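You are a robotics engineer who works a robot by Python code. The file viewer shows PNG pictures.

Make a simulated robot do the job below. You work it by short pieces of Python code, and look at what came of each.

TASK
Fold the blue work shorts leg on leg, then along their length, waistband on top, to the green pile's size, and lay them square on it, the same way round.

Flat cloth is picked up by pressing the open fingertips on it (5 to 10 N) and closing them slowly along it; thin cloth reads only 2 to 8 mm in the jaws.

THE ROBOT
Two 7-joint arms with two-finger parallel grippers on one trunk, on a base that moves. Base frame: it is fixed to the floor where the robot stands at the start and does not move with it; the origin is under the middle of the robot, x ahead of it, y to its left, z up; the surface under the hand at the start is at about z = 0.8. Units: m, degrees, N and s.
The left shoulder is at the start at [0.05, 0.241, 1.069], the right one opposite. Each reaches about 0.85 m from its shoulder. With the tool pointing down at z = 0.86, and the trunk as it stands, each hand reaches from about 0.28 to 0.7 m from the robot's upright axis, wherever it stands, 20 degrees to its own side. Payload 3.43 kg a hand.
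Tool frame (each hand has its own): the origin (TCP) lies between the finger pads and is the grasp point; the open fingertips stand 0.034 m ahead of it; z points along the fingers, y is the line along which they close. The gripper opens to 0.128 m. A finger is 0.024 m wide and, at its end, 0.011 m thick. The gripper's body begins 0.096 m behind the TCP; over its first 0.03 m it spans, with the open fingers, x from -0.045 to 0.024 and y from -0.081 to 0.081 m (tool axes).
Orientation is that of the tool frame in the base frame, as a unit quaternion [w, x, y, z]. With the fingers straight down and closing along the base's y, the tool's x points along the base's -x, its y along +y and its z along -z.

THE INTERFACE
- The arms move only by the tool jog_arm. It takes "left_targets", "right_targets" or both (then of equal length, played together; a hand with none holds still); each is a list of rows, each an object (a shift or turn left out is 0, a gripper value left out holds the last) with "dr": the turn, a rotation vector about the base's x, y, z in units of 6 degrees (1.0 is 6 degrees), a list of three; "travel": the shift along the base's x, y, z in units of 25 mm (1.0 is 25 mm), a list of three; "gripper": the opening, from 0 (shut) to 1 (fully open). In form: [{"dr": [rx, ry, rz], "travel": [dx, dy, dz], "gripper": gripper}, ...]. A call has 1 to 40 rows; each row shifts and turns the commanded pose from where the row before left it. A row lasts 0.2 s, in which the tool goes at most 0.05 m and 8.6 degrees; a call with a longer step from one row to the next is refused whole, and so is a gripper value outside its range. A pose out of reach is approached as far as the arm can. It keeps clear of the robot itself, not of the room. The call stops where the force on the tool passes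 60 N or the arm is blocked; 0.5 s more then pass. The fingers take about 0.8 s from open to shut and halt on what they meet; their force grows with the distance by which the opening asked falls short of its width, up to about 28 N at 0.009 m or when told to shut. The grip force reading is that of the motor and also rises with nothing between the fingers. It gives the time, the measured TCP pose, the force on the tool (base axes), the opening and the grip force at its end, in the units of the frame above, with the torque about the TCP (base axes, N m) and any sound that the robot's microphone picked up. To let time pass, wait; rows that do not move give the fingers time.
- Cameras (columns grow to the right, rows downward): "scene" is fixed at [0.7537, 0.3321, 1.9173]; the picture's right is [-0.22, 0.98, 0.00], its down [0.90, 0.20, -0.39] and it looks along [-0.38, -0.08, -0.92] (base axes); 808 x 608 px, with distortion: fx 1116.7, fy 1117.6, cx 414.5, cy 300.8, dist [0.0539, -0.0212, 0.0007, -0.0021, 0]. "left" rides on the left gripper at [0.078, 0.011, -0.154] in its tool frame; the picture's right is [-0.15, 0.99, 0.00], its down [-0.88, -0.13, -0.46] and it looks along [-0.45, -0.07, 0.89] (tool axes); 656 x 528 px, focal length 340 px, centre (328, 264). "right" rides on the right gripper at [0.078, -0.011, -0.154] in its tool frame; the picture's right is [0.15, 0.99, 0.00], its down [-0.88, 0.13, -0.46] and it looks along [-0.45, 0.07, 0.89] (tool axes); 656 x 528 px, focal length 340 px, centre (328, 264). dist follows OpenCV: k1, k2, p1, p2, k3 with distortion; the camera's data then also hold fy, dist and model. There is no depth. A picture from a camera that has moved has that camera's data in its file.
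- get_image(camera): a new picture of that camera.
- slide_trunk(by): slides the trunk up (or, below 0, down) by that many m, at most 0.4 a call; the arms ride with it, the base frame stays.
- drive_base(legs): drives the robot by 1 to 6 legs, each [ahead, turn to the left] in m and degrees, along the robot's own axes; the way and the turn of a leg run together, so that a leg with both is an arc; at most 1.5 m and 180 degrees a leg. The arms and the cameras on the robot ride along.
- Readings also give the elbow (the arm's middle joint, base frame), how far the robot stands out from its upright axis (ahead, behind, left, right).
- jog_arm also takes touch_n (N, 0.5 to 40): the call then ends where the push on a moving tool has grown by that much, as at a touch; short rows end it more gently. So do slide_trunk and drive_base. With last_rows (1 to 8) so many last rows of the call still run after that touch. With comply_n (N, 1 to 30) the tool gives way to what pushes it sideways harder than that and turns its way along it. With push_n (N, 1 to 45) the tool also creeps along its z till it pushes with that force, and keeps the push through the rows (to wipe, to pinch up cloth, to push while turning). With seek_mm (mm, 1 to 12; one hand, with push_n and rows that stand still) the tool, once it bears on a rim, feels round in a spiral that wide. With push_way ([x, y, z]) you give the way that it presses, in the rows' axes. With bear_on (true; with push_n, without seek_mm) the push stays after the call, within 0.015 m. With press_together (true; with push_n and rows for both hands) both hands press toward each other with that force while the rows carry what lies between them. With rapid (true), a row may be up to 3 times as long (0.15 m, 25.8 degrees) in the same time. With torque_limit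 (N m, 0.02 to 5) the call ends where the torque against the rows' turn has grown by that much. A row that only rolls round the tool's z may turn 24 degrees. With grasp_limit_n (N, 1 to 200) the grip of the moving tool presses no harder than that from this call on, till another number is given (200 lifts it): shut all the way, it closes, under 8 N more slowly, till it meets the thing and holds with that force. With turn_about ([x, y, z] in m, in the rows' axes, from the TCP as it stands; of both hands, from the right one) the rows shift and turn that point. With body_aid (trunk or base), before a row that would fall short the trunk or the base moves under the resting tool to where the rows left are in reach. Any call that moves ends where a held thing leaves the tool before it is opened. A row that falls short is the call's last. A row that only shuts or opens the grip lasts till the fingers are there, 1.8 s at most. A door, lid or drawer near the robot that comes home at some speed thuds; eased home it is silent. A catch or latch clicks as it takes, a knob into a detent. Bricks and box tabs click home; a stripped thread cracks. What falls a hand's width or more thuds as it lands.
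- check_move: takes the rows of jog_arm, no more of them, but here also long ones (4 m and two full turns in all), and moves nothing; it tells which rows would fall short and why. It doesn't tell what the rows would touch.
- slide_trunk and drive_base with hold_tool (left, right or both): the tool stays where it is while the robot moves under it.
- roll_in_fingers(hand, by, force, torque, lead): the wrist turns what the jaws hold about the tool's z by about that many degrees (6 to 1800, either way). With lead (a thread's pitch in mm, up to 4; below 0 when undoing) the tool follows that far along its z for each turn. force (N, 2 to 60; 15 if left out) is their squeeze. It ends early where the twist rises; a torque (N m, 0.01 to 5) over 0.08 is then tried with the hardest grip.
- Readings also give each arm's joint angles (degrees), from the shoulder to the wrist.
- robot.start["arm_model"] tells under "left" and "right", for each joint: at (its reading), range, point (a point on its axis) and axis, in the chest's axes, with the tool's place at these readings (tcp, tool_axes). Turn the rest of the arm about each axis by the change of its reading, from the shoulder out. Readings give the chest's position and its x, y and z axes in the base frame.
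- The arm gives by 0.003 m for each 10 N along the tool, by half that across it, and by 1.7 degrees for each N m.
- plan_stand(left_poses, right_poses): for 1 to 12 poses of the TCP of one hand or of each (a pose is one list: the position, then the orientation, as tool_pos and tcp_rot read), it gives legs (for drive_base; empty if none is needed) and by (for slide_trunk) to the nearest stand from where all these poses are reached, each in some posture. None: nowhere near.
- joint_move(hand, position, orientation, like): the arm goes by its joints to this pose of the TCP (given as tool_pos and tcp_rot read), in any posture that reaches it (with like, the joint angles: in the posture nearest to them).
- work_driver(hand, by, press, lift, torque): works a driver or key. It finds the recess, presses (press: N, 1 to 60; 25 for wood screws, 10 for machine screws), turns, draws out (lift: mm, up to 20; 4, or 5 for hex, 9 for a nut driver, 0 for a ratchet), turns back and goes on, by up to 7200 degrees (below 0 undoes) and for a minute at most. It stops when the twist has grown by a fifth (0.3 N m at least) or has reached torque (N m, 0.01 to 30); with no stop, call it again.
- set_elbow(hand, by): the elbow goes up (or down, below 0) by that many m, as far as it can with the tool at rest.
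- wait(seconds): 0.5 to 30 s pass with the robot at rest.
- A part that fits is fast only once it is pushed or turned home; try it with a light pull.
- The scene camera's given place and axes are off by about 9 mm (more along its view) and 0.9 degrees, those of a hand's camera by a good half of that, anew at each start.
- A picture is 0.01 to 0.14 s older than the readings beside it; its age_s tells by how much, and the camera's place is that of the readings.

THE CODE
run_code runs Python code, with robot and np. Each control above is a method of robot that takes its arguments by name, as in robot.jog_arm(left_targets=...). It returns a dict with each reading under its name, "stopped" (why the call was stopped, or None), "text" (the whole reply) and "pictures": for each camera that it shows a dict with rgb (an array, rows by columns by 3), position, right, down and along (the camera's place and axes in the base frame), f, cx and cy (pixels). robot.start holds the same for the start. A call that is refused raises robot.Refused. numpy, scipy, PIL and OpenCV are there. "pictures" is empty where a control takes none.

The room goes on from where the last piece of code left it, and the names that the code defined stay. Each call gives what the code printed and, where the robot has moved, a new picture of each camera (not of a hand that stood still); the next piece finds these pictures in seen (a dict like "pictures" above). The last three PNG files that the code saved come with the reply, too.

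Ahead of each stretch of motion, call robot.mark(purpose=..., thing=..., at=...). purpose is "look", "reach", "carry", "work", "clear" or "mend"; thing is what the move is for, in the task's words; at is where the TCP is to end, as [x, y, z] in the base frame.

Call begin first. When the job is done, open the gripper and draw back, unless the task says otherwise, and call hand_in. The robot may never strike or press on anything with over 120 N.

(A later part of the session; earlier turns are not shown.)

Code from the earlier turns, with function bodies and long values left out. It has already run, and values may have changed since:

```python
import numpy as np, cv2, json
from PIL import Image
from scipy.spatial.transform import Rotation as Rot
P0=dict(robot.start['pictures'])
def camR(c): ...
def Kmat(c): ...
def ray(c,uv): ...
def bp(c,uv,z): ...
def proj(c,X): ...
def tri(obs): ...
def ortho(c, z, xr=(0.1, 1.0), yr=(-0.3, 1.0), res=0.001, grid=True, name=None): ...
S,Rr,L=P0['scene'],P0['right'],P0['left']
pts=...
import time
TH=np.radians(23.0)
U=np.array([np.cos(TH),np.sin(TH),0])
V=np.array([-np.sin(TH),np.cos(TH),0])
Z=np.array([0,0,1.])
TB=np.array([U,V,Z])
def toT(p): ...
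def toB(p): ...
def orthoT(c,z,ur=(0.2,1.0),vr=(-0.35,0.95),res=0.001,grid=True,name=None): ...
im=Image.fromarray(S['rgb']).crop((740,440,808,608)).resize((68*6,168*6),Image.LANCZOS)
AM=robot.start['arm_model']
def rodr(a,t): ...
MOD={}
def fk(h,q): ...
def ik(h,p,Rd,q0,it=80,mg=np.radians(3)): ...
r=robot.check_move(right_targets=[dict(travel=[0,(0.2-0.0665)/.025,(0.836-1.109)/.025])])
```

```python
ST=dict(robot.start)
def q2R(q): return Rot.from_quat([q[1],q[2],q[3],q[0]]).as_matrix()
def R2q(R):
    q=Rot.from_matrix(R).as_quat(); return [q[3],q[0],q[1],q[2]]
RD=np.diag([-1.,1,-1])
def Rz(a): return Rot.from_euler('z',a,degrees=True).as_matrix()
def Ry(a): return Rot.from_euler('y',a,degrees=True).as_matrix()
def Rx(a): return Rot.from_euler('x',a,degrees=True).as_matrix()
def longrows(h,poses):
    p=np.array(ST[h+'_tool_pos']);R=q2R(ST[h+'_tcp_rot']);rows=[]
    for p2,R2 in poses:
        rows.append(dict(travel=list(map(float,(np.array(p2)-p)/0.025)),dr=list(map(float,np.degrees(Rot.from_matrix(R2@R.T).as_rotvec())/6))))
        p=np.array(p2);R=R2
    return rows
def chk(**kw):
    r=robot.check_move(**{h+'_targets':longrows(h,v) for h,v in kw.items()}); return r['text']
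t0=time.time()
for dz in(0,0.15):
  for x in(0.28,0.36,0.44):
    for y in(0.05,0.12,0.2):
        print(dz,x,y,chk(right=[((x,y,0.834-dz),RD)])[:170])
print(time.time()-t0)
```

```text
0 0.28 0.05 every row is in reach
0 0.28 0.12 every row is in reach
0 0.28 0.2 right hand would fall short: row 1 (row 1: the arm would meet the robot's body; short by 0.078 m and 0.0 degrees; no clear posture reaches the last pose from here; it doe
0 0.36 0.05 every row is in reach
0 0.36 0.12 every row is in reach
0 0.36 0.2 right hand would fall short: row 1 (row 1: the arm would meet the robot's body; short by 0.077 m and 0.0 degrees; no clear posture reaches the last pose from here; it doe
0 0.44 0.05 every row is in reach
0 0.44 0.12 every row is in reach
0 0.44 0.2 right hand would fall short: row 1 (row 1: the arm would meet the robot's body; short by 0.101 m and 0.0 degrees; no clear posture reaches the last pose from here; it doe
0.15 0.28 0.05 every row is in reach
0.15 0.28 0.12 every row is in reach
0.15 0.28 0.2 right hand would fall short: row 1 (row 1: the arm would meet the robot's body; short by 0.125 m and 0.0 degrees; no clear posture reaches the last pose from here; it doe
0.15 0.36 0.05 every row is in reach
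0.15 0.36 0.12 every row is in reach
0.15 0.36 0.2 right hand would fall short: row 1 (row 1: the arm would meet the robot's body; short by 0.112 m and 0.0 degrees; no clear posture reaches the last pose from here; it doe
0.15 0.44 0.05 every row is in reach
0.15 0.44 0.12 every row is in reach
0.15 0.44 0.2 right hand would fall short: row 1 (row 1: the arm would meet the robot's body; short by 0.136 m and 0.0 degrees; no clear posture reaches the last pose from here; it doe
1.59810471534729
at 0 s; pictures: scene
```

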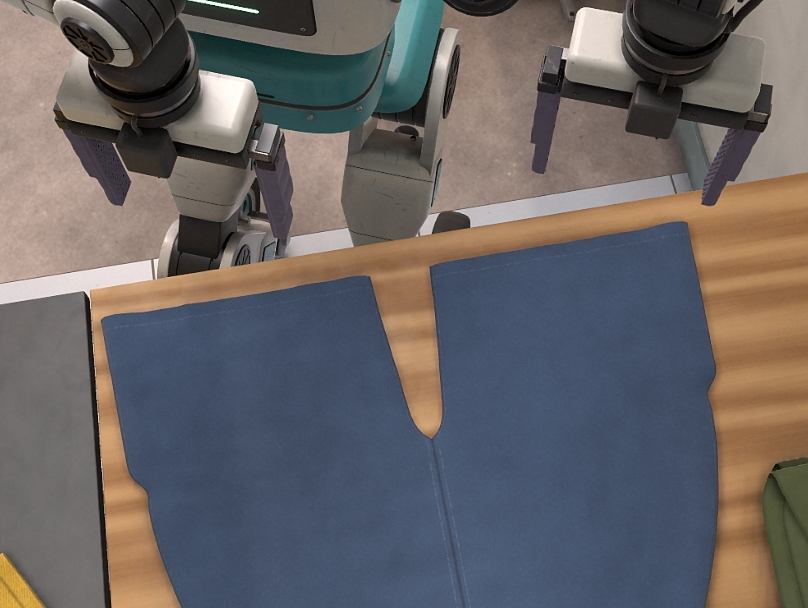

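```python
def tool(yaw=0,fwd=0,side=0):
    # table frame: yaw about z, then lean: fwd>0 fingers point to +u, side>0 fingers point to +v
    return Rx(side)@Ry(-fwd)@Rz(yaw)@RD
def tipT(u,v,z,R): return np.array([u,v,z])-0.034*R[:,2]
def hyp(stand,poses):
    u0,v0,hd,dz=stand; Q=Rz(-hd)
    return [(Q@(np.array(p)-[u0,v0,0])-[0,0,dz],Q@R) for p,R in poses]
def PT(u,v,z,yaw=0,fwd=0,side=0):
    R=tool(yaw,fwd,side); return (tipT(u,v,z,R),R)
import re
def short(t): 
    return 'OK' if 'every row' in t else re.sub(r'; no clear.*?(?=\)|$)','',t)[:230]
for st in [(0.05,0.085,0,0),(0.05,0.085,0,0.15),(0.05,0.085,15,0),(0.03,0.25,0,0),(0.03,0.25,-10,0),(0.03,0.25,-10,0.15),(0.03,0.35,-15,0),(0.03,0.35,-15,0.1)]:
    Lp=[PT(st[0]+0.45,st[1]+0.45,1.15)]*2
    Rp=[PT(0.4,st[1],1.0),PT(0.345,0.39,0.8)]
    print(st,'R hem only',short(chk(left=hyp(st,Lp),right=hyp(st,Rp))))
    for side in(0,30):
        Lp=[PT(0.7,0.35,1.0,fwd=30),PT(0.81,0.27,0.8,fwd=35),PT(0.81,0.27,0.8,fwd=35)]
        Rp=[PT(0.4,st[1]-0.1,1.0),PT(0.36,st[1]-0.1,0.85),PT(0.345,0.39,0.8,side=side)]
        print(st,'   both',side,short(chk(left=hyp(st,Lp),right=hyp(st,Rp))))
```

```text
(0.05, 0.085, 0, 0) R hem only right hand would fall short: row 2 (row 2: the arm would meet the robot's body; short by 0.17 m and 0.0 degrees)
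(0.05, 0.085, 0, 0)    both 0 left hand would fall short: row 2, 3 (row 2: joint 1, 2 at its end (1 is at the shoulder); short by 0.142 m and 3.0 degrees; another posture of the arm reaches the last pose; with body_aid the robot looks for a place from which th
(0.05, 0.085, 0, 0)    both 30 left hand would fall short: row 2, 3 (row 2: joint 1, 2 at its end (1 is at the shoulder); short by 0.142 m and 3.0 degrees; another posture of the arm reaches the last pose; with body_aid the robot looks for a place from which th
(0.05, 0.085, 0, 0.15) R hem only right hand would fall short: row 2 (row 2: the arm would meet the robot's body; short by 0.173 m and 0.0 degrees)
(0.05, 0.085, 0, 0.15)    both 0 left hand would fall short: row 2, 3 (row 2: joint 1, 2 at its end (1 is at the shoulder); short by 0.195 m and 4.0 degrees; another posture of the arm reaches the last pose; with body_aid the robot looks for a place from which th
(0.05, 0.085, 0, 0.15)    both 30 left hand would fall short: row 2, 3 (row 2: joint 1, 2 at its end (1 is at the shoulder); short by 0.195 m and 4.0 degrees; another posture of the arm reaches the last pose; with body_aid the robot looks for a place from which th
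(0.05, 0.085, 15, 0) R hem only left hand would fall short: row 1, 2 (row 1: joint 2, 6 at its end (1 is at the shoulder); short by 0.063 m and 3.0 degrees; the last pose is in reach with the trunk moved by 0.1 m; with body_aid the robot looks for a place from w
(0.05, 0.085, 15, 0)    both 0 left hand would fall short: row 1, 2, 3 (row 1: joint 1, 2 at its end (1 is at the shoulder); short by 0.123 m and 8.0 degrees)
right hand would fall short: row 3 (row 3: the arm would meet the robot's body; short by 0.067 m and 0
(0.05, 0.085, 15, 0)    both 30 left hand would fall short: row 1, 2, 3 (row 1: joint 1, 2 at its end (1 is at the shoulder); short by 0.123 m and 8.0 degrees)
(0.03, 0.25, 0, 0) R hem only OK
(0.03, 0.25, 0, 0)    both 0 left hand would fall short: row 1, 2, 3 (row 1: joint 1, 2 at its end (1 is at the shoulder); short by 0.11 m and 6.0 degrees)
(0.03, 0.25, 0, 0)    both 30 left hand would fall short: row 1, 2, 3 (row 1: joint 1, 2 at its end (1 is at the shoulder); short by 0.11 m and 6.0 degrees)
(0.03, 0.25, -10, 0) R hem only right hand would fall short: row 2 (row 2: the arm would meet the robot's body; short by 0.052 m and 0.0 degrees)
(0.03, 0.25, -10, 0)    both 0 left hand would fall short: row 2, 3 (row 2: joint 1, 2 at its end (1 is at the shoulder); short by 0.231 m and 5.0 degrees; another posture of the arm reaches the last pose; with body_aid the robot looks for a place from which th
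(0.03, 0.25, -10, 0)    both 30 left hand would fall short: row 2, 3 (row 2: joint 1, 2 at its end (1 is at the shoulder); short by 0.231 m and 5.0 degrees; another posture of the arm reaches the last pose; with body_aid the robot looks for a place from which th
(0.03, 0.25, -10, 0.15) R hem only right hand would fall short: row 2 (row 2: the arm would meet the robot's body; short by 0.063 m and 0.0 degrees)
(0.03, 0.25, -10, 0.15)    both 0 left hand would fall short: row 1, 2, 3 (row 1: joint 1, 2 at its end (1 is at the shoulder); short by 0.004 m and 0.0 degrees; another posture of the arm reaches the last pose; with body_aid the robot looks for a place from which
(0.03, 0.25, -10, 0.15)    both 30 left hand would fall short: row 1, 2, 3 (row 1: joint 1, 2 at its end (1 is at the shoulder); short by 0.004 m and 0.0 degrees; another posture of the arm reaches the last pose; with body_aid the robot looks for a place from which
(0.03, 0.35, -15, 0) R hem only OK
(0.03, 0.35, -15, 0)    both 0 left hand would fall short: row 1, 2, 3 (row 1: joint 1, 2 at its end (1 is at the shoulder); short by 0.051 m and 4.0 degrees; another posture of the arm reaches the last pose; with body_aid the robot looks for a place from which
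(0.03, 0.35, -15, 0)    both 30 left hand would fall short: row 1, 2, 3 (row 1: joint 1, 2 at its end (1 is at the shoulder); short by 0.051 m and 4.0 degrees; another posture of the arm reaches the last pose; with body_aid the robot looks for a place from which
(0.03, 0.35, -15, 0.1) R hem only OK
(0.03, 0.35, -15, 0.1)    both 0 left hand would fall short: row 1, 2, 3 (row 1: joint 1, 2 at its end (1 is at the shoulder); short by 0.044 m and 3.0 degrees; the last pose is in reach with the trunk moved by -0.05 m; with body_aid the robot looks for a place f
(0.03, 0.35, -15, 0.1)    both 30 left hand would fall short: row 1, 2, 3 (row 1: joint 1, 2 at its end (1 is at the shoulder); short by 0.044 m and 3.0 degrees; the last pose is in reach with the trunk moved by -0.05 m; with body_aid the robot looks for a place f
at 0 s; pictures: scene
```

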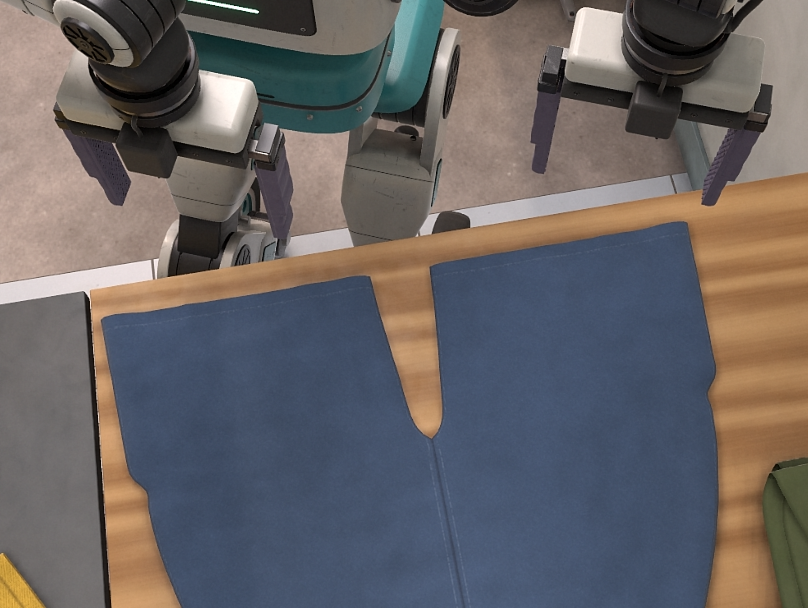

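```python
CH=np.array([0,0,1.0692])
rng=np.random.default_rng(0)
def sols(h,p,R,n=60,seed=0):
    rg=np.random.default_rng(seed);m=MOD[h];out=[]
    for _ in range(n):
        q0=rg.uniform(m['rng'][:,0],m['rng'][:,1])
        q,e=ik(h,np.array(p)-CH,R,q0,it=60)
        if e<1e-3:
            marg=np.degrees(np.minimum(q-m['rng'][:,0],m['rng'][:,1]-q)).min()
            out.append((marg,np.degrees(q),fk(h,q)[2][3]+CH))
    out.sort(key=lambda a:-a[0]); return out
def showsols(h,stand,pose,n=60,k=8):
    p,R=hyp(stand,[pose])[0]
    o=sols(h,p,R,n); last=[]
    for marg,q,el in o:
        if all(np.abs(q-l).max()>25 for l in last):
            last.append(q); elT=Rz(stand[2])@el+[stand[0],stand[1],stand[3]]
            print('   m%3d'%marg,np.round(q).astype(int),'elbowT',np.round(elT,2))
            if len(last)>=k: break
    if not o: print('   none')
stB=(0.06,0.2,-35,0.0); stC=(0.07,0.2,-15,0.0); stD=(0.13,0.28,10,0.1)
for n,h,st,po in [('waist pick','left',stB,PT(0.81,0.27,0.8,fwd=15)),('waist apex','left',stB,PT(0.81,0.085,0.98,fwd=30)),('waist end','left',stB,PT(0.81,-0.10,0.8,fwd=30,side=-15)),
  ('f2 pinch','left',stC,PT(0.58,0.05,0.8,yaw=90)),('touchdown','left',stD,PT(0.86,0.66,1.1,yaw=90,fwd=50)),('lay','left',stD,PT(0.62,0.66,0.85,yaw=90,fwd=45)),
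  ('f2 pinch','right',stC,PT(0.58,-0.17,0.8,yaw=90)),('touchdown','right',stD,PT(0.86,0.44,1.1,yaw=90,fwd=50)),('lay','right',stD,PT(0.62,0.44,0.85,yaw=90,fwd=45))]:
    print(n,h); showsols(h,st,po)
```

```text
waist pick left
   m 39 [  97   60 -102   74   83  -75   51] elbowT [0.53 0.48 1.09]
   m 25 [  70   57  -59   74 -115   89 -133] elbowT [0.53 0.48 1.02]
   m 17 [ 112   -5  126   74 -116  -52  -23] elbowT [0.47 0.19 1.17]
   m 16 [109  -7 122  74  68  55 155] elbowT [0.47 0.18 1.16]
   m 15 [  65   -4   51   74  -48 -100  -17] elbowT [0.47 0.2  0.95]
   m 14 [ 115   55 -133   74   98  -64   51] elbowT [0.53 0.47 1.14]
   m 13 [  53   47  -27   74   44 -102   38] elbowT [0.52 0.44 0.95]
   m 13 [ 71  -8  62  74 121  94 159] elbowT [0.47 0.18 0.98]
waist apex left
   m 30 [ 112   32 -103   64   80  -85   65] elbowT [0.53 0.35 1.17]
   m 19 [ 98  32 -76  63  61 -96  61] elbowT [0.55 0.34 1.11]
   m 18 [ 124   27 -128   63  -81   73 -115] elbowT [0.51 0.34 1.22]
   m 15 [  94   31  -67   63 -126   99 -122] elbowT [0.55 0.33 1.1 ]
   m 11 [ 127   25 -135   64  105  -69   64] elbowT [0.5  0.33 1.23]
   m  9 [  78  -14   28   64  -48 -102    8] elbowT [0.45 0.14 1.03]
   m  6 [  83   24  -41   63   31 -108   48] elbowT [0.54 0.3  1.05]
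   m  5 [  75   -3    8   63  154  109 -162] elbowT [0.48 0.18 1.01]
waist end left
   m 28 [  89    7 -103   31   79  -56   71] elbowT [0.5  0.2  1.06]
   m 28 [  93    5 -118   31  -86   52 -109] elbowT [0.5  0.2  1.08]
   m 26 [ 76   3 -47  31  29 -68  61] elbowT [0.49 0.2  1.  ]
   m 25 [  79    5  -61   31 -139   66 -116] elbowT [0.5  0.2  1.02]
   m 18 [  95    4 -128   31  104  -49   70] elbowT [0.5  0.2  1.09]
   m 17 [ 71  -5 -13  31  -2 -70  51] elbowT [0.47 0.17 0.99]
   m  9 [ 71 -13  19  31 -30 -68  42] elbowT [0.44 0.15 0.99]
   m  5 [  98  -18  142   31   35   41 -139] elbowT [0.44 0.13 1.09]
f2 pinch left
   m 24 [  96    2 -101   62  -79   84  -16] elbowT [0.48 0.33 1.1 ]
   m 16 [ 112   -6 -131   62  -47   68  -25] elbowT [0.45 0.3  1.17]
   m 14 [ 110   -4 -126   62  127  -70  157] elbowT [0.46 0.31 1.16]
   m  9 [  79    0  -70   62   70 -102  162] elbowT [0.47 0.33 1.02]
   m  8 [  74   -2  -62   62 -119  106  -20] elbowT [0.46 0.32 0.99]
   m  8 [  96    2 -100   62   99  -84  164] elbowT [0.48 0.33 1.1 ]
touchdown left
   m 57 [ 98  35 -84  62  74 -55 111] elbowT [0.37 0.73 1.21]
   m 42 [  86   31  -59   62 -121   65  -74] elbowT [0.38 0.72 1.16]
   m 27 [ 116   32 -119   62  -81   40  -67] elbowT [0.36 0.72 1.28]
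   m 26 [ 116   32 -120   62  100  -39  112] elbowT [0.36 0.72 1.28]
   m 26 [ 71   3   3  62  10 -84  78] elbowT [0.43 0.6  1.08]
   m 22 [  75   21  -30   62 -141   76  -84] elbowT [0.4  0.68 1.11]
   m 11 [ 75 -12  31  62 -16 -83  62] elbowT [0.44 0.53 1.11]
   m  6 [ 124  -16  141   62   83   41 -149] elbowT [0.4  0.5  1.33]
lay left
   m 25 [  8  38  -8 119  32 -71 105] elbowT [0.16 0.72 0.93]
   m 25 [ 35  67 -52 119  36 -52 137] elbowT [0.17 0.82 1.07]
   m 19 [  20   60  -32  119 -144   58  -53] elbowT [0.16 0.8  1.02]
   m 18 [  56   71  -76  119 -146   47  -34] elbowT [0.19 0.83 1.11]
   m 11 [  89   70 -115  119   31  -41  160] elbowT [0.21 0.83 1.16]
   m 11 [   7   26    0  119 -152   78  -87] elbowT [0.17 0.67 0.89]
   m 10 [ 105   66 -134  119 -153   37   -9] elbowT [0.23 0.82 1.19]
   m  9 [ 16 -14  26 119   7 -91  53] elbowT [0.25 0.48 0.88]
f2 pinch right
   m 34 [ 100   28 -110   64  105  -81  -72] elbowT [ 0.29 -0.24  1.11]
   m 20 [ 85  29 -79  64 -98  95 109] elbowT [ 0.29 -0.25  1.05]
   m  4 [  69   22  -47   64   55 -110  -77] elbowT [ 0.3  -0.22  0.98]
   m  3 [  68   21  -44   64 -127  111  102] elbowT [ 0.3  -0.21  0.97]
   m  2 [ 115   18 -144   64  -44   66   99] elbowT [ 0.3  -0.2   1.18]
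touchdown right
   m  9 [105 -13 -98  37  63 -71 -24] elbowT [0.49 0.19 1.24]
   m  8 [  94  -14  -69   38 -146   79  149] elbowT [0.49 0.2  1.2 ]
   m  7 [ 92 -16 -61  37  26 -80 -34] elbowT [0.49 0.2  1.19]
   m  5 [ 115  -17 -128   38   95  -60  -21] elbowT [0.47 0.2  1.28]
   m  3 [ 118  -20 -139   38  -73   56  158] elbowT [0.46 0.21 1.29]
lay right
   m 16 [  77   -6 -102   90   35  -96   20] elbowT [0.5  0.15 1.1 ]
   m 14 [  80   -7 -104   90 -142   94 -157] elbowT [0.51 0.16 1.11]
   m  7 [ 31 -15 -58  90 156 101 152] elbowT [0.36 0.17 0.92]
   m  6 [ 28 -17 -55  90 -28 -99 -31] elbowT [0.35 0.18 0.92]
   m  3 [ 107  -20 -129   90   65  -70   41] elbowT [0.47 0.22 1.24]
   m  3 [ 107  -20 -129   90 -115   70 -139] elbowT [0.47 0.22 1.24]
at 0 s; pictures: none, as the robot has not moved
```

```python
CAMT={}
for h in('left','right'):
    c=P0[h];R=q2R(ST[h+'_tcp_rot']);p=np.array(ST[h+'_tool_pos'])
    CAMT[h]=(R.T@(c['position']-p),camR(c)@R)
def camat(h,p,R):
    o,A=CAMT[h];A2=A@R.T
    return dict(position=p+R@o,right=A2[0],down=A2[1],along=A2[2],f=339.8,cx=328.,cy=264.)
pile=toB([[0.6,0.41,0.83],[0.6,0.72,0.83],[0.87,0.72,0.83],[0.87,0.41,0.83],[0.6,0.735,1.0],[0.3,0.735,0.8]])
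for p,yaw,tl in[((0.42,0.33,1.10),45,30),((0.42,0.36,1.10),55,30),((0.40,0.38,1.12),60,25),((0.44,0.40,1.12),55,25),((0.44,0.40,1.12),55,35)]:
    R=Rz(yaw)@Ry(-tl)@RD; c=camat('left',np.array(p),R)
    print(p,yaw,tl,np.round(toT(c['position']),2),np.round(proj(c,pile)).astype(int).tolist())
    o=sols('left',p,R,40)
    for a in o[:3]: print('    ',int(a[0]),np.round(a[1]),np.round(toT(a[2]),2))
```

```text
(0.42, 0.33, 1.1) 45 30 [0.38 0.1  1.19] [[492, 144], [658, 177], [532, 269], [404, 257], [745, 270], [986, -87]]
     15 [-23. 129.  56. 113. -77.  99. -87.] [0.32 0.38 1.26]
     15 [-23. 129.  56. 113. 103. -99.  93.] [0.32 0.38 1.26]
     13 [ -26.  128.   59.  113.  102. -101.   93.] [0.32 0.38 1.25]
(0.42, 0.36, 1.1) 55 30 [0.4  0.1  1.19] [[451, 157], [589, 209], [474, 284], [357, 261], [652, 298], [844, 23]]
     14 [-17. 133.  44. 110. 105. -97.  96.] [0.3  0.37 1.28]
     14 [-17. 133.  44. 110. 105. -97.  96.] [0.3  0.37 1.28]
     11 [-13. 136.  38. 110. 108. -93.  95.] [0.28 0.37 1.29]
(0.4, 0.38, 1.12) 60 25 [0.4  0.12 1.23] [[416, 178], [544, 239], [440, 308], [326, 277], [600, 323], [747, 88]]
     14 [ -12.  132.   40.  105.  111. -101.   94.] [0.28 0.38 1.28]
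     14 [ -12.  132.   41.  105.  111. -101.   94.] [0.28 0.38 1.28]
     11 [ -7. 136.  33. 105. 114. -96.  92.] [0.26 0.38 1.3 ]
(0.44, 0.4, 1.12) 55 25 [0.44 0.13 1.23] [[448, 143], [593, 205], [477, 291], [354, 261], [667, 293], [844, 2]]
     15 [-19. 130.  44.  98. 106. -99.  84.] [0.3  0.38 1.27]
     13 [-15. 133.  38.  98. 109. -96.  83.] [0.29 0.37 1.28]
     13 [ -22.  129.   49.   98.  103. -102.   85.] [0.31 0.38 1.25]
(0.44, 0.4, 1.12) 55 35 [0.43 0.13 1.2 ] [[449, 96], [593, 160], [469, 244], [348, 218], [653, 251], [898, -68]]
     16 [-18. 130.  45. 106.  97. -99.  91.] [0.3  0.38 1.26]
     14 [ -20.  129.   47.  106.   96. -100.   91.] [0.31 0.38 1.26]
     13 [-13. 133.  38. 106. 100. -94.  90.] [0.29 0.38 1.28]
at 0 s; pictures: none, as the robot has not moved
```

```python
for p,yaw,tl in[((0.50,0.42,1.10),55,35),((0.52,0.44,1.10),50,30),((0.54,0.44,1.08),50,30),((0.55,0.42,1.10),50,35)]:
    R=Rz(yaw)@Ry(-tl)@RD; c=camat('left',np.array(p),R)
    print(p,yaw,tl,np.round(toT(c['position']),2),np.round(proj(c,pile)).astype(int).tolist())
    o=[a for a in sols('left',p,R,80) if a[1][1]<90]
    last=[]
    for a in o:
        if all(np.abs(a[1]-l).max()>20 for l in last):
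            last.append(a[1]);print('    ',int(a[0]),np.round(a[1]),np.round(a[2],2))
```

```text
(0.5, 0.42, 1.1) 55 35 [0.49 0.12 1.18] [[498, 61], [645, 141], [496, 237], [369, 207], [723, 241], [1052, -148]]
     17 [ 147.   50. -126.   95.   88.  -97.   86.] [0.17 0.47 1.24]
     15 [ 144.   52. -122.   95.  -94.  100.  -94.] [0.18 0.47 1.23]
     6 [ 131.   55. -104.   95.   79. -108.   85.] [0.2  0.48 1.19]
     4 [ 157.   44. -143.   95.  -83.   88.  -94.] [0.16 0.45 1.28]
     3 [  83.  -19.   33.   95.  -77. -110.  -10.] [0.35 0.15 1.05]
     3 [ 125.   55.  -96.   95. -105.  112.  -96.] [0.21 0.49 1.18]
(0.52, 0.44, 1.1) 50 30 [0.52 0.15 1.19] [[516, 40], [696, 120], [531, 241], [390, 213], [812, 221], [1191, -276]]
     20 [ 145.   51. -126.   86.   92.  -94.   74.] [0.18 0.47 1.23]
     16 [ 140.   53. -118.   86.  -92.   98. -106.] [0.19 0.48 1.22]
     8 [ 152.   47. -138.   86.  -82.   88. -107.] [0.17 0.46 1.26]
     8 [ 126.   55.  -98.   86.   79. -107.   73.] [0.21 0.49 1.18]
     6 [  90.  -16.   42.   87.  -76. -109.  -13.] [0.35 0.17 1.08]
     6 [ 153.  -14.  141.   86.   19.   52. -164.] [0.2  0.18 1.33]
     5 [ 92. -18.  45.  86. 101. 106. 166.] [0.35 0.16 1.09]
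     3 [ 118.   56.  -86.   86. -107.  111. -108.] [0.22 0.49 1.16]
     3 [ 148.  -20.  131.   87. -148.  -55.    8.] [0.22 0.15 1.31]
(0.54, 0.44, 1.08) 50 30 [0.54 0.14 1.17] [[545, 33], [728, 118], [547, 244], [402, 216], [859, 226], [1307, -321]]
     19 [ 142.   49. -128.   84.   91.  -91.   74.] [0.19 0.47 1.23]
     18 [ 134.   52. -115.   84.  -95.   96. -106.] [0.2  0.47 1.21]
     10 [ 122.   54.  -97.   84.   76. -104.   73.] [0.22 0.48 1.17]
     9 [ 147.   46. -137.   84.  -83.   86. -106.] [0.18 0.45 1.25]
     6 [  87.  -15.   41.   84.  -72. -108.   -9.] [0.35 0.18 1.07]
     6 [ 149.  -14.  141.   84.   21.   50. -163.] [0.22 0.18 1.32]
     4 [ 144.  -19.  131.   84. -146.  -54.    9.] [0.24 0.15 1.3 ]
     3 [ 109.   54.  -78.   84. -113.  112. -110.] [0.24 0.48 1.14]
     3 [ 109.   54.  -77.   84.   67. -112.   70.] [0.24 0.48 1.14]
     3 [ 92. -20.  51.  84.  99. 100. 169.] [0.35 0.15 1.09]
(0.55, 0.42, 1.1) 50 35 [0.53 0.11 1.18] [[564, 1], [736, 88], [549, 214], [410, 187], [849, 196], [1378, -384]]
     20 [ 142.   46. -127.   85.   89.  -91.   78.] [0.2  0.45 1.24]
     19 [ 137.   48. -118.   85.  -96.   95. -103.] [0.21 0.46 1.22]
     9 [ 149.   41. -138.   85.  -84.   84. -103.] [0.19 0.44 1.27]
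     8 [ 120.   51.  -93.   85.   71. -106.   75.] [0.23 0.47 1.18]
     6 [  85.  -16.   35.   85.  -70. -108.   -6.] [0.35 0.17 1.06]
     4 [ 150.  -19.  141.   85.   21.   48. -160.] [0.21 0.15 1.32]
     3 [ 151.  -18.  142.   85. -160.  -48.   21.] [0.21 0.16 1.32]
     3 [ 112.   51.  -81.   85. -115.  111. -107.] [0.24 0.47 1.15]
at 0 s; pictures: none, as the robot has not moved
```

```python
def upd(r,show=True):
    for k,v in r.items():
        if k not in('pictures','text'): ST[k]=v
    if show:
        print('stopped:',r.get('stopped'),' t',r.get('t'))
        x,y,hd=ST['robot x, y, heading']; print(' base T',np.round(toT([x,y,0])[:2],3),'hd',round(hd-23,1),'chest z',ST['chest position'][2],'out',ST['stands out'])
        for h in('left','right'):
            R=TB@q2R(ST[h+'_tcp_rot']);p=toT(ST[h+'_tool_pos'])
            print(' ',h,'tipT',np.round(p+0.034*R[:,2],4),'z',np.round(R[:,2],2),'y',np.round(R[:,1],2),'w',ST[h+'_width'],'gf',ST[h+'_gripper_force'],'F',np.round(toT(ST[h+'_force']),1),'\n      q',ST[h+'_joint angles'],'elbowT',np.round(toT(ST[h+'_elbow']),2))
    return r
p=np.array((0.49,0.42,1.10));R=Rz(63)@Ry(-35)@RD
q,e=ik('left',p-CH,R,np.radians([147,50,-126,95,88,-97,90]));print(np.degrees(q),e)
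robot.mark(purpose='look',thing='green pile',at=list(map(float,p)))
r=robot.joint_move(hand='left',position=list(map(float,p)),orientation=list(map(float,R2q(R))),like=list(map(float,np.degrees(q))))
upd(r);print(r['text'])
```

```text
[ 146.64876591   48.20984701 -127.03082518   94.38655028   89.65851677
 -101.11528855   93.55603817] 3.7916834408154116e-06
stopped: None  t 4.8
 base T [0.    0.002] hd -23.0 chest z 1.069 out [0.57, 0.28, 0.54, 0.29]
  left tipT [0.6303 0.2076 1.0722] z [ 0.44  0.37 -0.82] y [-0.64  0.77 -0.  ] w 0.128 gf 0.0 F [ 0.9 -0.   0.8] 
      q [143.8, 49.7, -122.5, 94.4, 87.5, -103.4, 93.5] elbowT [0.35 0.36 1.24]
  right tipT [ 0.3638 -0.082   1.0754] z [-0.  0. -1.] y [0.39 0.92 0.  ] w 0.128 gf 0.1 F [0.5 1.  1. ] 
      q [135.1, -1.6, -95.7, 70.6, -45.0, 98.5, -106.5] elbowT [ 0.17 -0.3   1.29]
t: 4.8
left_tool_pos: [0.4902, 0.4201, 1.1001]
left_tcp_rot: [0.256, -0.499, 0.813, 0.155]
left_force: [0.8, 0.3, 0.8]
left_torque: [-0.15, 0.17, -0.1]
left_width: 0.128
left_gripper_force: 0.0
left_joint angles: [143.8, 49.7, -122.5, 94.4, 87.5, -103.4, 93.5]
left_elbow: [0.185, 0.467, 1.235]
right_tool_pos: [0.367, 0.0665, 1.1094]
right_tcp_rot: [-0.001, 0.0, 1.0, 0.002]
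right_force: [0.1, 1.1, 1.0]
right_torque: [-0.29, -0.01, -0.22]
right_width: 0.128
right_gripper_force: 0.1
right_joint angles: [135.1, -1.6, -95.7, 70.6, -45.0, 98.5, -106.5]
right_elbow: [0.27, -0.212, 1.287]
trunk travel left (down, up): [-0.24, 0.161]
robot x, y, heading: [-0.0005, 0.0017, -0.0]
stands out: [0.57, 0.28, 0.54, 0.29]
chest position: [-0.0, 0.0, 1.069]
chest axes: [[1.0, 0.0, 0.0], [0.0, 1.0, 0.0], [0.0, 0.0, 1.0]]
at 5 s; pictures: scene, left
```

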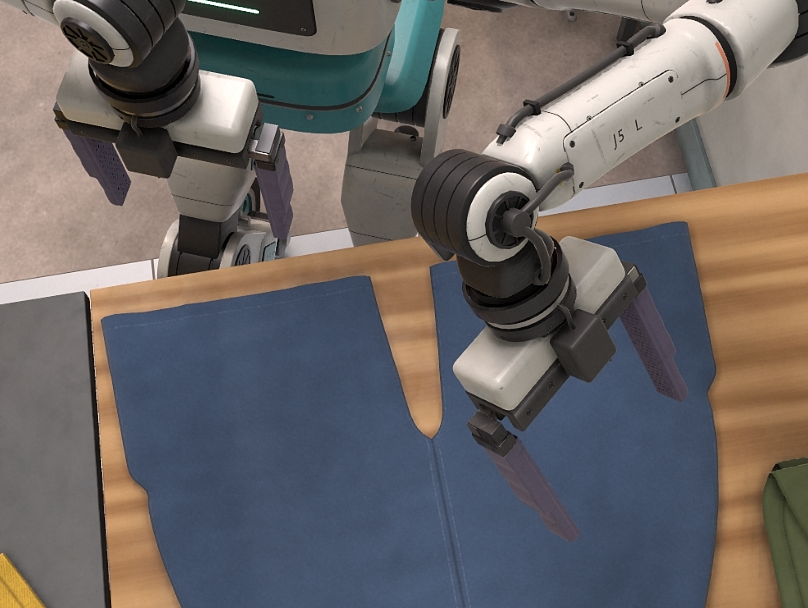

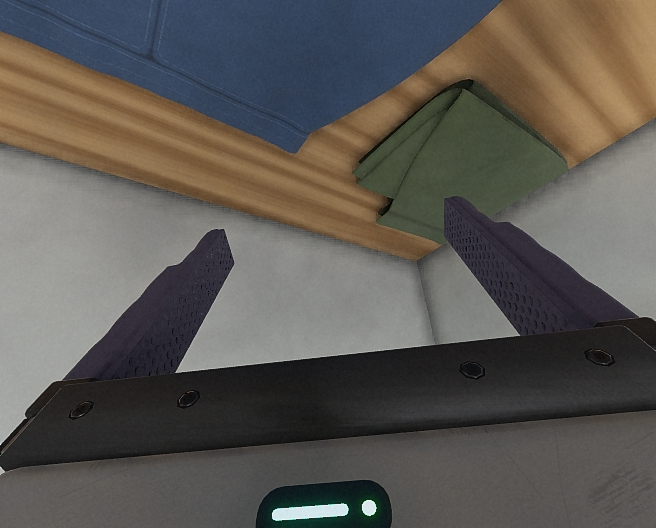

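```python
L1=seen['left'];S1=seen['scene']
def crop(c,box,k,name):
    im=Image.fromarray(c['rgb']).crop(box); im=im.resize((im.width*k,im.height*k),Image.LANCZOS); im.save(name)
crop(L1,(330,60,600,280),5,'a.png')
orthoT(L1,0.80,(0.45,1.1),(-0.1,0.9),0.0008,name='b.png')
for n,uv in[('corner',(418,261)),('left wall',(568,168)),('left wall',(655,117)),('back',(0,144)),('back',(200,201)),('waistL',(296,153))]:
    print(n,np.round(toT(bp(L1,uv,0.8)[0]),3))
print('top near right corner',tri([(L1,np.array([464.,89])),(S,np.array([770.5,473]))]))
print('low near right corner',tri([(L1,np.array([471.,80])),(S,np.array([777,464]))]))
```

```text
corner [0.969 0.717 0.8  ]
left wall [0.615 0.709 0.8  ]
left wall [0.497 0.713 0.8  ]
back [ 0.977 -0.056  0.8  ]
back [0.977 0.198 0.8  ]
waistL [0.806 0.29  0.8  ]
top near right corner (array([0.40031838, 0.62463887, 0.80304598]), [array([-3.3, -0.1]), array([ 2.2, -3.3])])
low near right corner (array([0.3868523 , 0.63317205, 0.78715265]), [array([-1.2, -0. ]), array([ 0.7, -1.2])])
at 5 s; pictures: a.png, b.png
```

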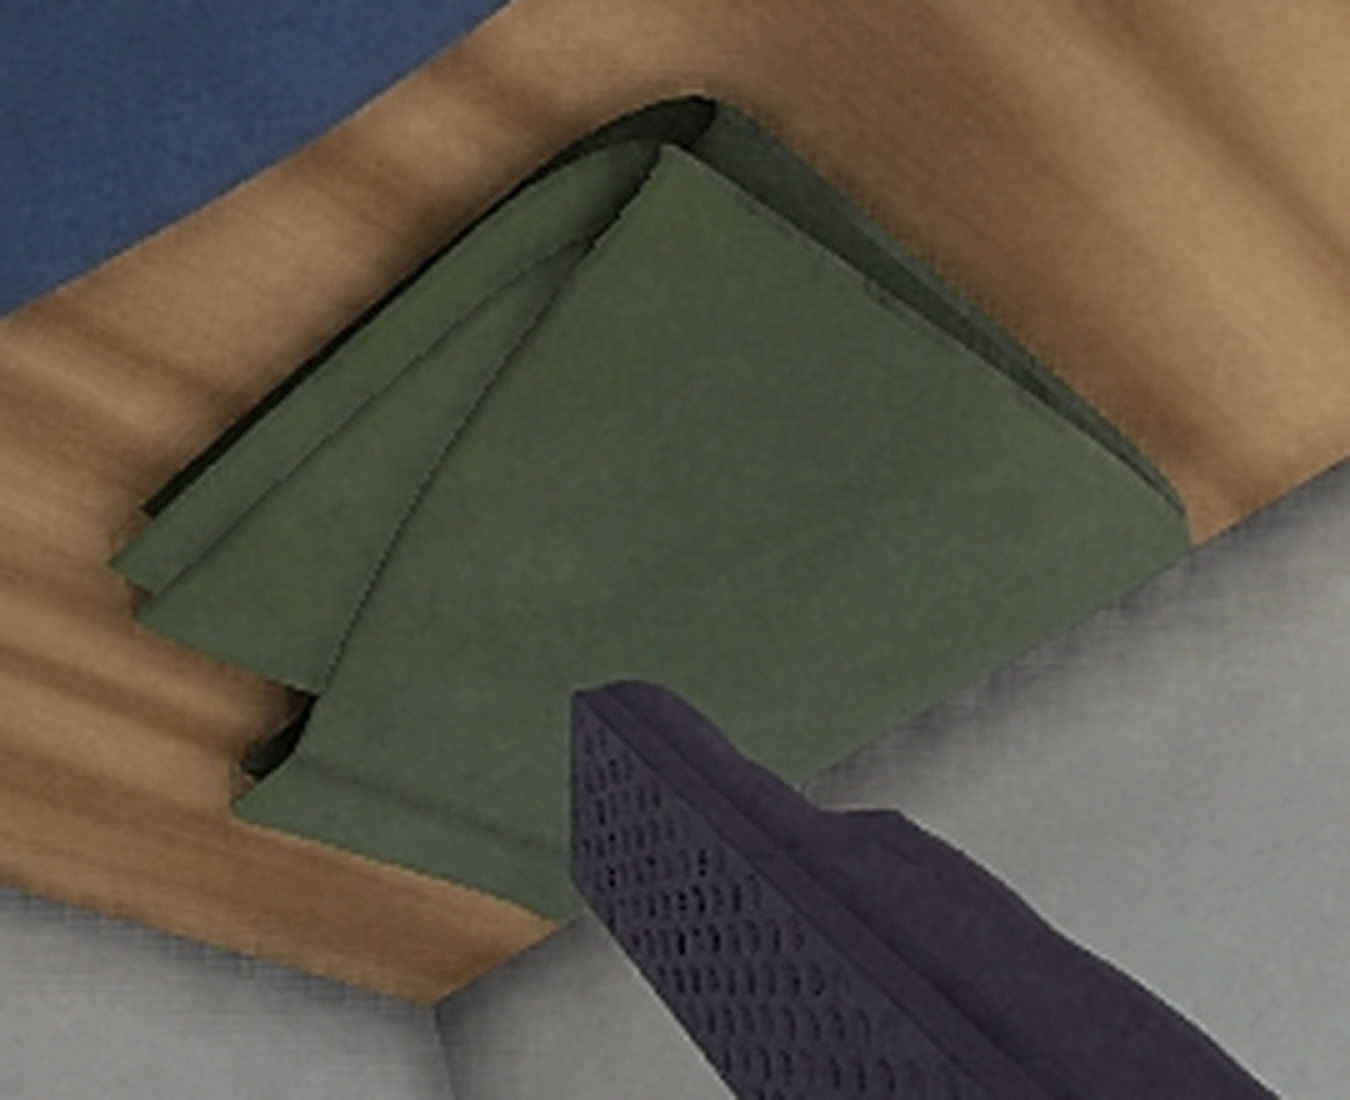

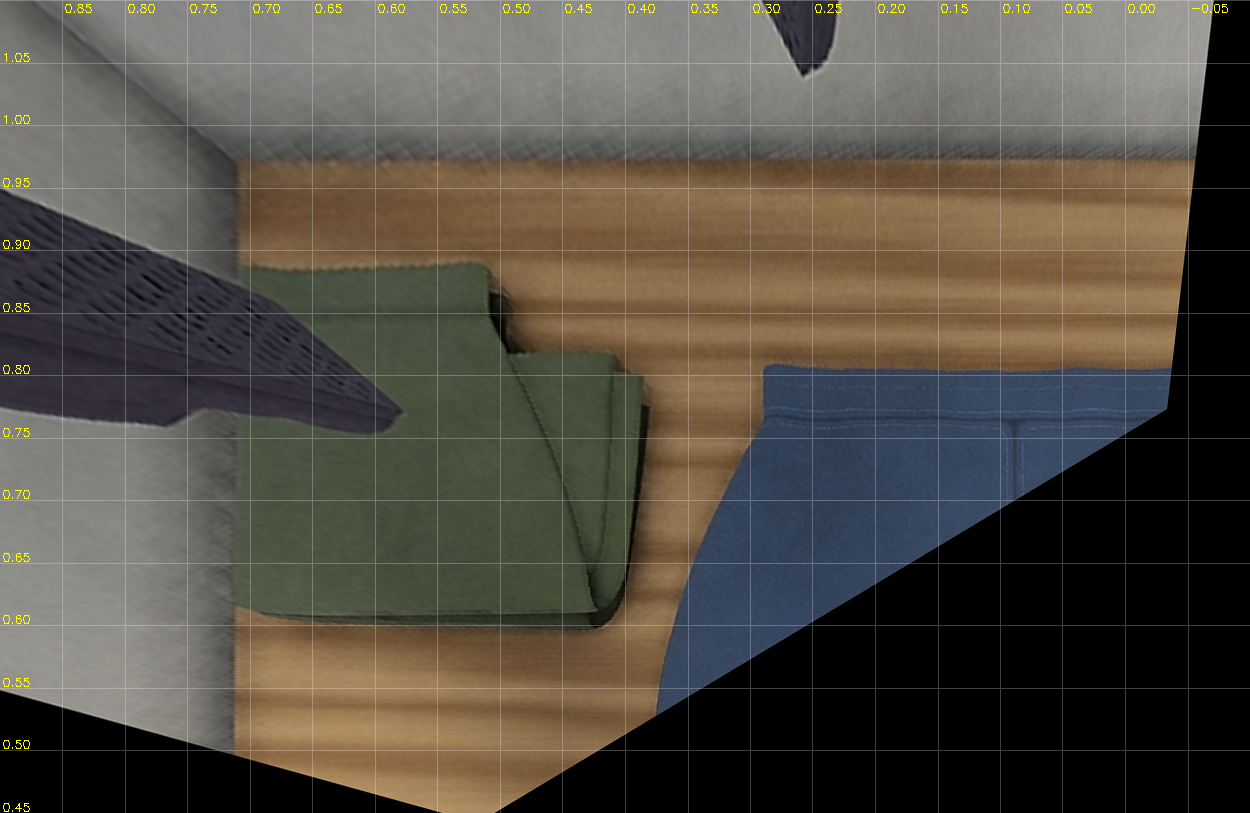

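```python
def tiles(items,name,r=14,k=10,cols=5):
    T=[]
    for lab,c,uv in items:
        x,y=int(round(uv[0])),int(round(uv[1]))
        im=Image.fromarray(c['rgb']).crop((x-r,y-r,x+r+1,y+r+1)).resize(((2*r+1)*k,)*2,Image.BICUBIC)
        a=np.array(im).astype(float); lo,hi=np.percentile(a,0.5),np.percentile(a,99.5); a=np.clip((a-lo)/(hi-lo+1e-6)*255,0,255).astype(np.uint8)
        cx,cy=(uv[0]-x+r+0.5)*k,(uv[1]-y+r+0.5)*k
        cv2.drawMarker(a,(int(cx),int(cy)),(255,0,0),cv2.MARKER_CROSS,12,1)
        cv2.putText(a,f'{lab} {uv[0]:.1f},{uv[1]:.1f}',(3,14),0,0.5,(0,255,0),1)
        T.append(a)
    while len(T)%cols: T.append(np.zeros_like(T[0]))
    Image.fromarray(np.vstack([np.hstack(T[i:i+cols]) for i in range(0,len(T),cols)])).save(name)
it=[]
for h,c in(('L',L),('R',Rr)):
    hh='left' if h=='L' else 'right'
    p=np.array(robot.start[hh+'_tool_pos']);R=q2R(robot.start[hh+'_tcp_rot'])
    for x in(0.012,-0.012):
        for y in(-0.064,0.064):
            it.append((f'{h}{x},{y}',c,proj(c,p+R@[x,y,0.034])[0]))
    for y in(-0.064,0.064):
        it.append((f'S{h}{y}',S,proj(S,p+R@[0,y,0.034])[0]))
p=np.array(ST['left_tool_pos']);R=q2R(ST['left_tcp_rot'])
for y in(-0.064,0.064): it.append((f'S1L{y}',S1,proj(S1,p+R@[0,y,0.034])[0]))
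tiles(it,'a.png',r=20,k=7)
it=[]
for k,v in pts.items():
    for nm,c,u in zip('SRL',(S,Rr,L),v):
        if u is not None: it.append((nm+k,c,np.array(u)-0.25))
it+=[('L1waistL',L1,(296,153)),('L1wb',L1,(309,133)),('L1T',L1,(153,56)),('L1corner',L1,(418,261))]
tiles(it,'b.png',r=10,k=10,cols=7)
```

```text
at 5 s; pictures: a.png, b.png
```

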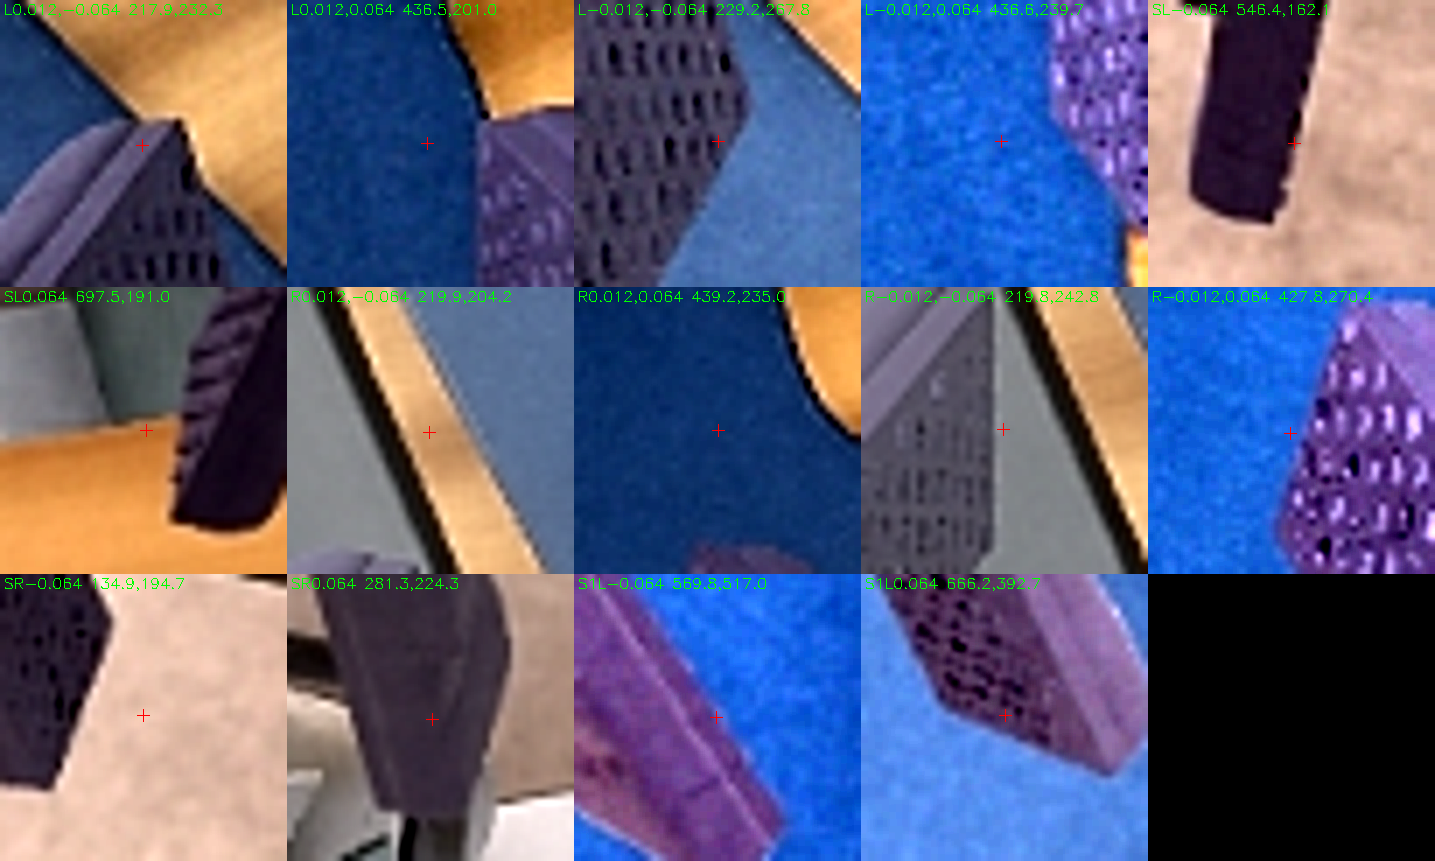

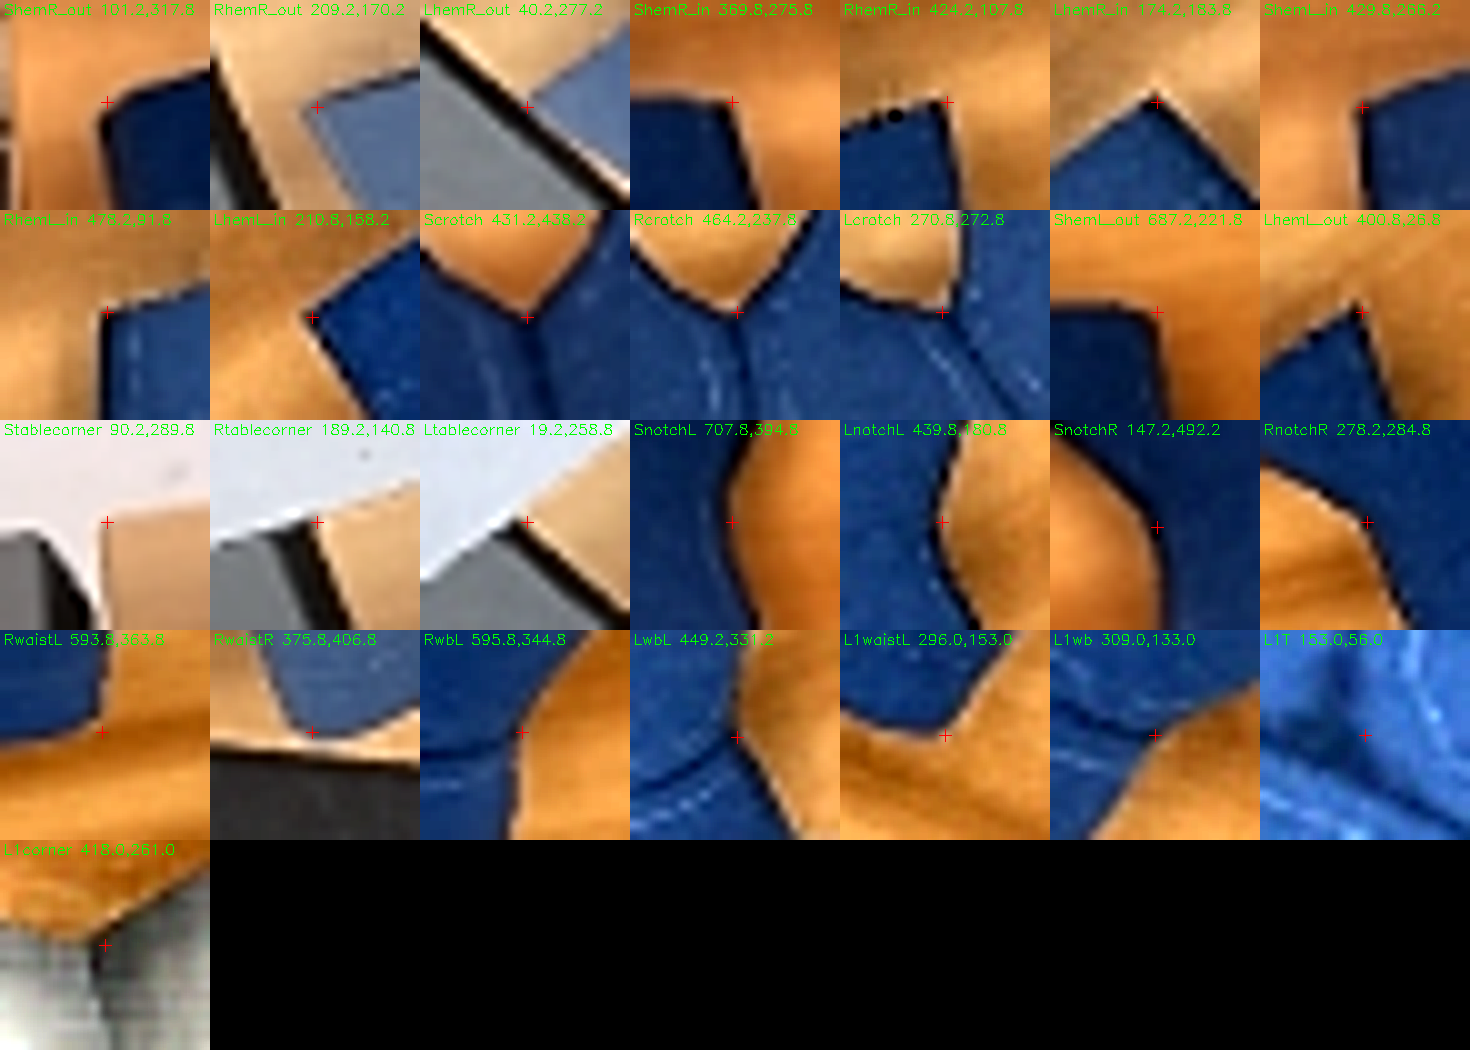

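```python
from scipy.optimize import least_squares
def pose_of(st,h): return np.array(st[h+'_tool_pos']),q2R(st[h+'_tcp_rot'])
CAL={k:np.zeros(6) for k in('scene','left','right')}
def fix(c,name,cal=None):
    x=(cal or CAL)[name]; A=camR(c); c2=dict(c)
    c2['position']=np.array(c['position'])+A.T@x[:3]
    A2=Rot.from_rotvec(x[3:]).as_matrix()@A
    c2['right'],c2['down'],c2['along']=A2
    return c2
pl0,pr0,pl1=pose_of(robot.start,'left'),pose_of(robot.start,'right'),pose_of(ST,'left')
FOBS=[('left',L,pl0,1,-1,.128,(223.5,228.6)),('left',L,pl0,1,1,.128,(443.9,198)),('left',L,pl0,-1,-1,.128,(233.8,262.2)),('left',L,pl0,-1,1,.128,(443.9,236)),
('right',Rr,pr0,1,-1,.128,(218.6,223.5)),('right',Rr,pr0,1,1,.128,(436.5,251.5)),('right',Rr,pr0,-1,-1,.128,(218.4,259.8)),('right',Rr,pr0,-1,1,.128,(425.5,284.7)),
('scene',S,pl0,-1,-1,.128,(543.5,173.5)),('scene',S,pl0,-1,1,.128,(701.1,203.9)),('scene',S,pr0,-1,-1,.128,(122,205.3)),('scene',S,pr0,1,-1,.128,(130.5,181.8)),('scene',S,pr0,-1,1,.128,(274,237)),
('scene',S1,pl1,-1,-1,.128,(579.7,532.9)),('scene',S1,pl1,1,1,.128,(657.6,391.8)),('scene',S1,pl1,-1,1,.128,(681.2,401.3))]
# name: (on table plane?, [(camname,pic,uv)])
POBS={'hemR_out':(1,[('scene',S,(100.5,318)),('right',Rr,(207.8,170.3)),('left',L,(40,276.8))]),
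'hemR_in':(1,[('scene',S,(369.6,275.5)),('right',Rr,(423.8,107.5)),('left',L,(174.2,183))]),
'hemL_in':(1,[('scene',S,(429.3,266.1)),('right',Rr,(477.7,91.8)),('left',L,(209.8,158))]),
'crotch':(1,[('scene',S,(431.2,438)),('right',Rr,(464,237.7)),('left',L,(271.2,272.8))]),
'hemL_out':(1,[('scene',S,(686.8,221.3)),('left',L,(400.4,25.6))]),
'tablecorner':(2,[('scene',S,(89.5,289.6)),('right',Rr,(188.7,140.6)),('left',L,(18.6,258.7))]),
'waistL':(1,[('right',Rr,(593.6,363.8)),('left',L1,(296,153.3))]),
'wbL':(1,[('right',Rr,(595.6,344.9)),('left',L,(449.1,331.1)),('left',L1,(309,133))]),
'pile_top_nr':(0,[('left',L1,(462.5,88.5)),('scene',S,(770.2,472.7))]),
'pile_low_nr':(0,[('left',L1,(472.5,79.5)),('scene',S,(776.5,463.5))]),
}
def BA(ztab=None,verbose=True):
    names=list(POBS); X0=[]
    for n in names:
        ob=POBS[n][1]; X0.append(bp(fix(ob[0][1],ob[0][0]),ob[0][2],0.8)[0])
    def un(x): return {k:x[6*i:6*i+6] for i,k in enumerate(('scene','left','right'))},x[18],x[19],x[20],x[21:].reshape(-1,3)
    def res(x):
        cal,zt,hw,tz,X=un(x); r=[]
        for k in cal: s=(0.007,np.radians(0.6)) if k=='scene' else (0.004,np.radians(0.4)); r+=list(cal[k][:3]/s[0])+list(cal[k][3:]/s[1])
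        r+=[(zt-0.8)/0.02 if ztab is None else (zt-ztab)/0.0007,(hw-0.012)/0.001,(tz-0.034)/0.001]
        for nm,c,(p,R),sx,sy,w,uv in FOBS: r+=list((proj(fix(c,nm,cal),p+R@[sx*hw,sy*w/2,tz])[0]-uv)/(1.5 if nm=='scene' else 1.0))
        for n,Xi in zip(names,X):
            pl,ob=POBS[n]
            if pl==1: r.append((Xi[2]-zt-0.003)/0.001)
            if pl==2: r.append((Xi[2]-zt)/0.0005)
            for nm,c,uv in ob: r+=list((proj(fix(c,nm,cal),Xi)[0]-uv)/0.7)
        return np.array(r)
    x0=np.r_[CAL['scene'],CAL['left'],CAL['right'],0.8,0.012,0.034,np.ravel(X0)]
    o=least_squares(res,x0,loss='soft_l1',f_scale=2,x_scale=0.01)
    cal,zt,hw,tz,X=un(o.x); CAL.update(cal)
    if verbose:
        print('cost',o.cost,'ztab',zt,'hw',hw,'tz',tz,'maxres',np.abs(o.fun).max())
        for k in cal: print(k,np.round(cal[k][:3]*1000,1),np.round(np.degrees(cal[k][3:]),2))
        for n,Xi in zip(names,X): print(n,np.round(toT(Xi),4))
    return dict(zip(names,toT(X))),zt
PTS,ZT=BA()
orthoT(fix(L1,'left'),ZT,(0.45,1.1),(-0.1,0.9),0.0008,name='a.png')
orthoT(fix(Rr,'right'),ZT,(0.25,1.0),(-0.35,0.6),0.0008,name='b.png')
orthoT(fix(S,'scene'),ZT,(0.25,1.0),(-0.35,0.6),0.0008,name='c.png')
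```

```text
cost 22.583590996081995 ztab 0.7952770777317927 hw 0.011525199595779839 tz 0.033714568795759674 maxres 2.759145585315936
scene [ 8.  -5.  19.3] [0.21 0.38 0.09]
left [-2.9  2.4  0.8] [-0.01  0.18  0.24]
right [ 1.7 -6.7 -0.9] [-0.84  0.14 -0.34]
hemR_out [ 0.325  -0.2347  0.8003]
hemR_in [0.3248 0.0529 0.798 ]
hemL_in [0.3247 0.1185 0.7978]
crotch [0.5137 0.0858 0.7977]
hemL_out [0.3236 0.4061 0.7985]
tablecorner [ 0.2861 -0.2448  0.7951]
waistL [0.8142 0.2879 0.7983]
wbL [0.7715 0.2866 0.7986]
pile_top_nr [0.6117 0.4066 0.8157]
pile_low_nr [0.6016 0.4201 0.8015]
at 5 s; pictures: a.png, b.png, c.png
```

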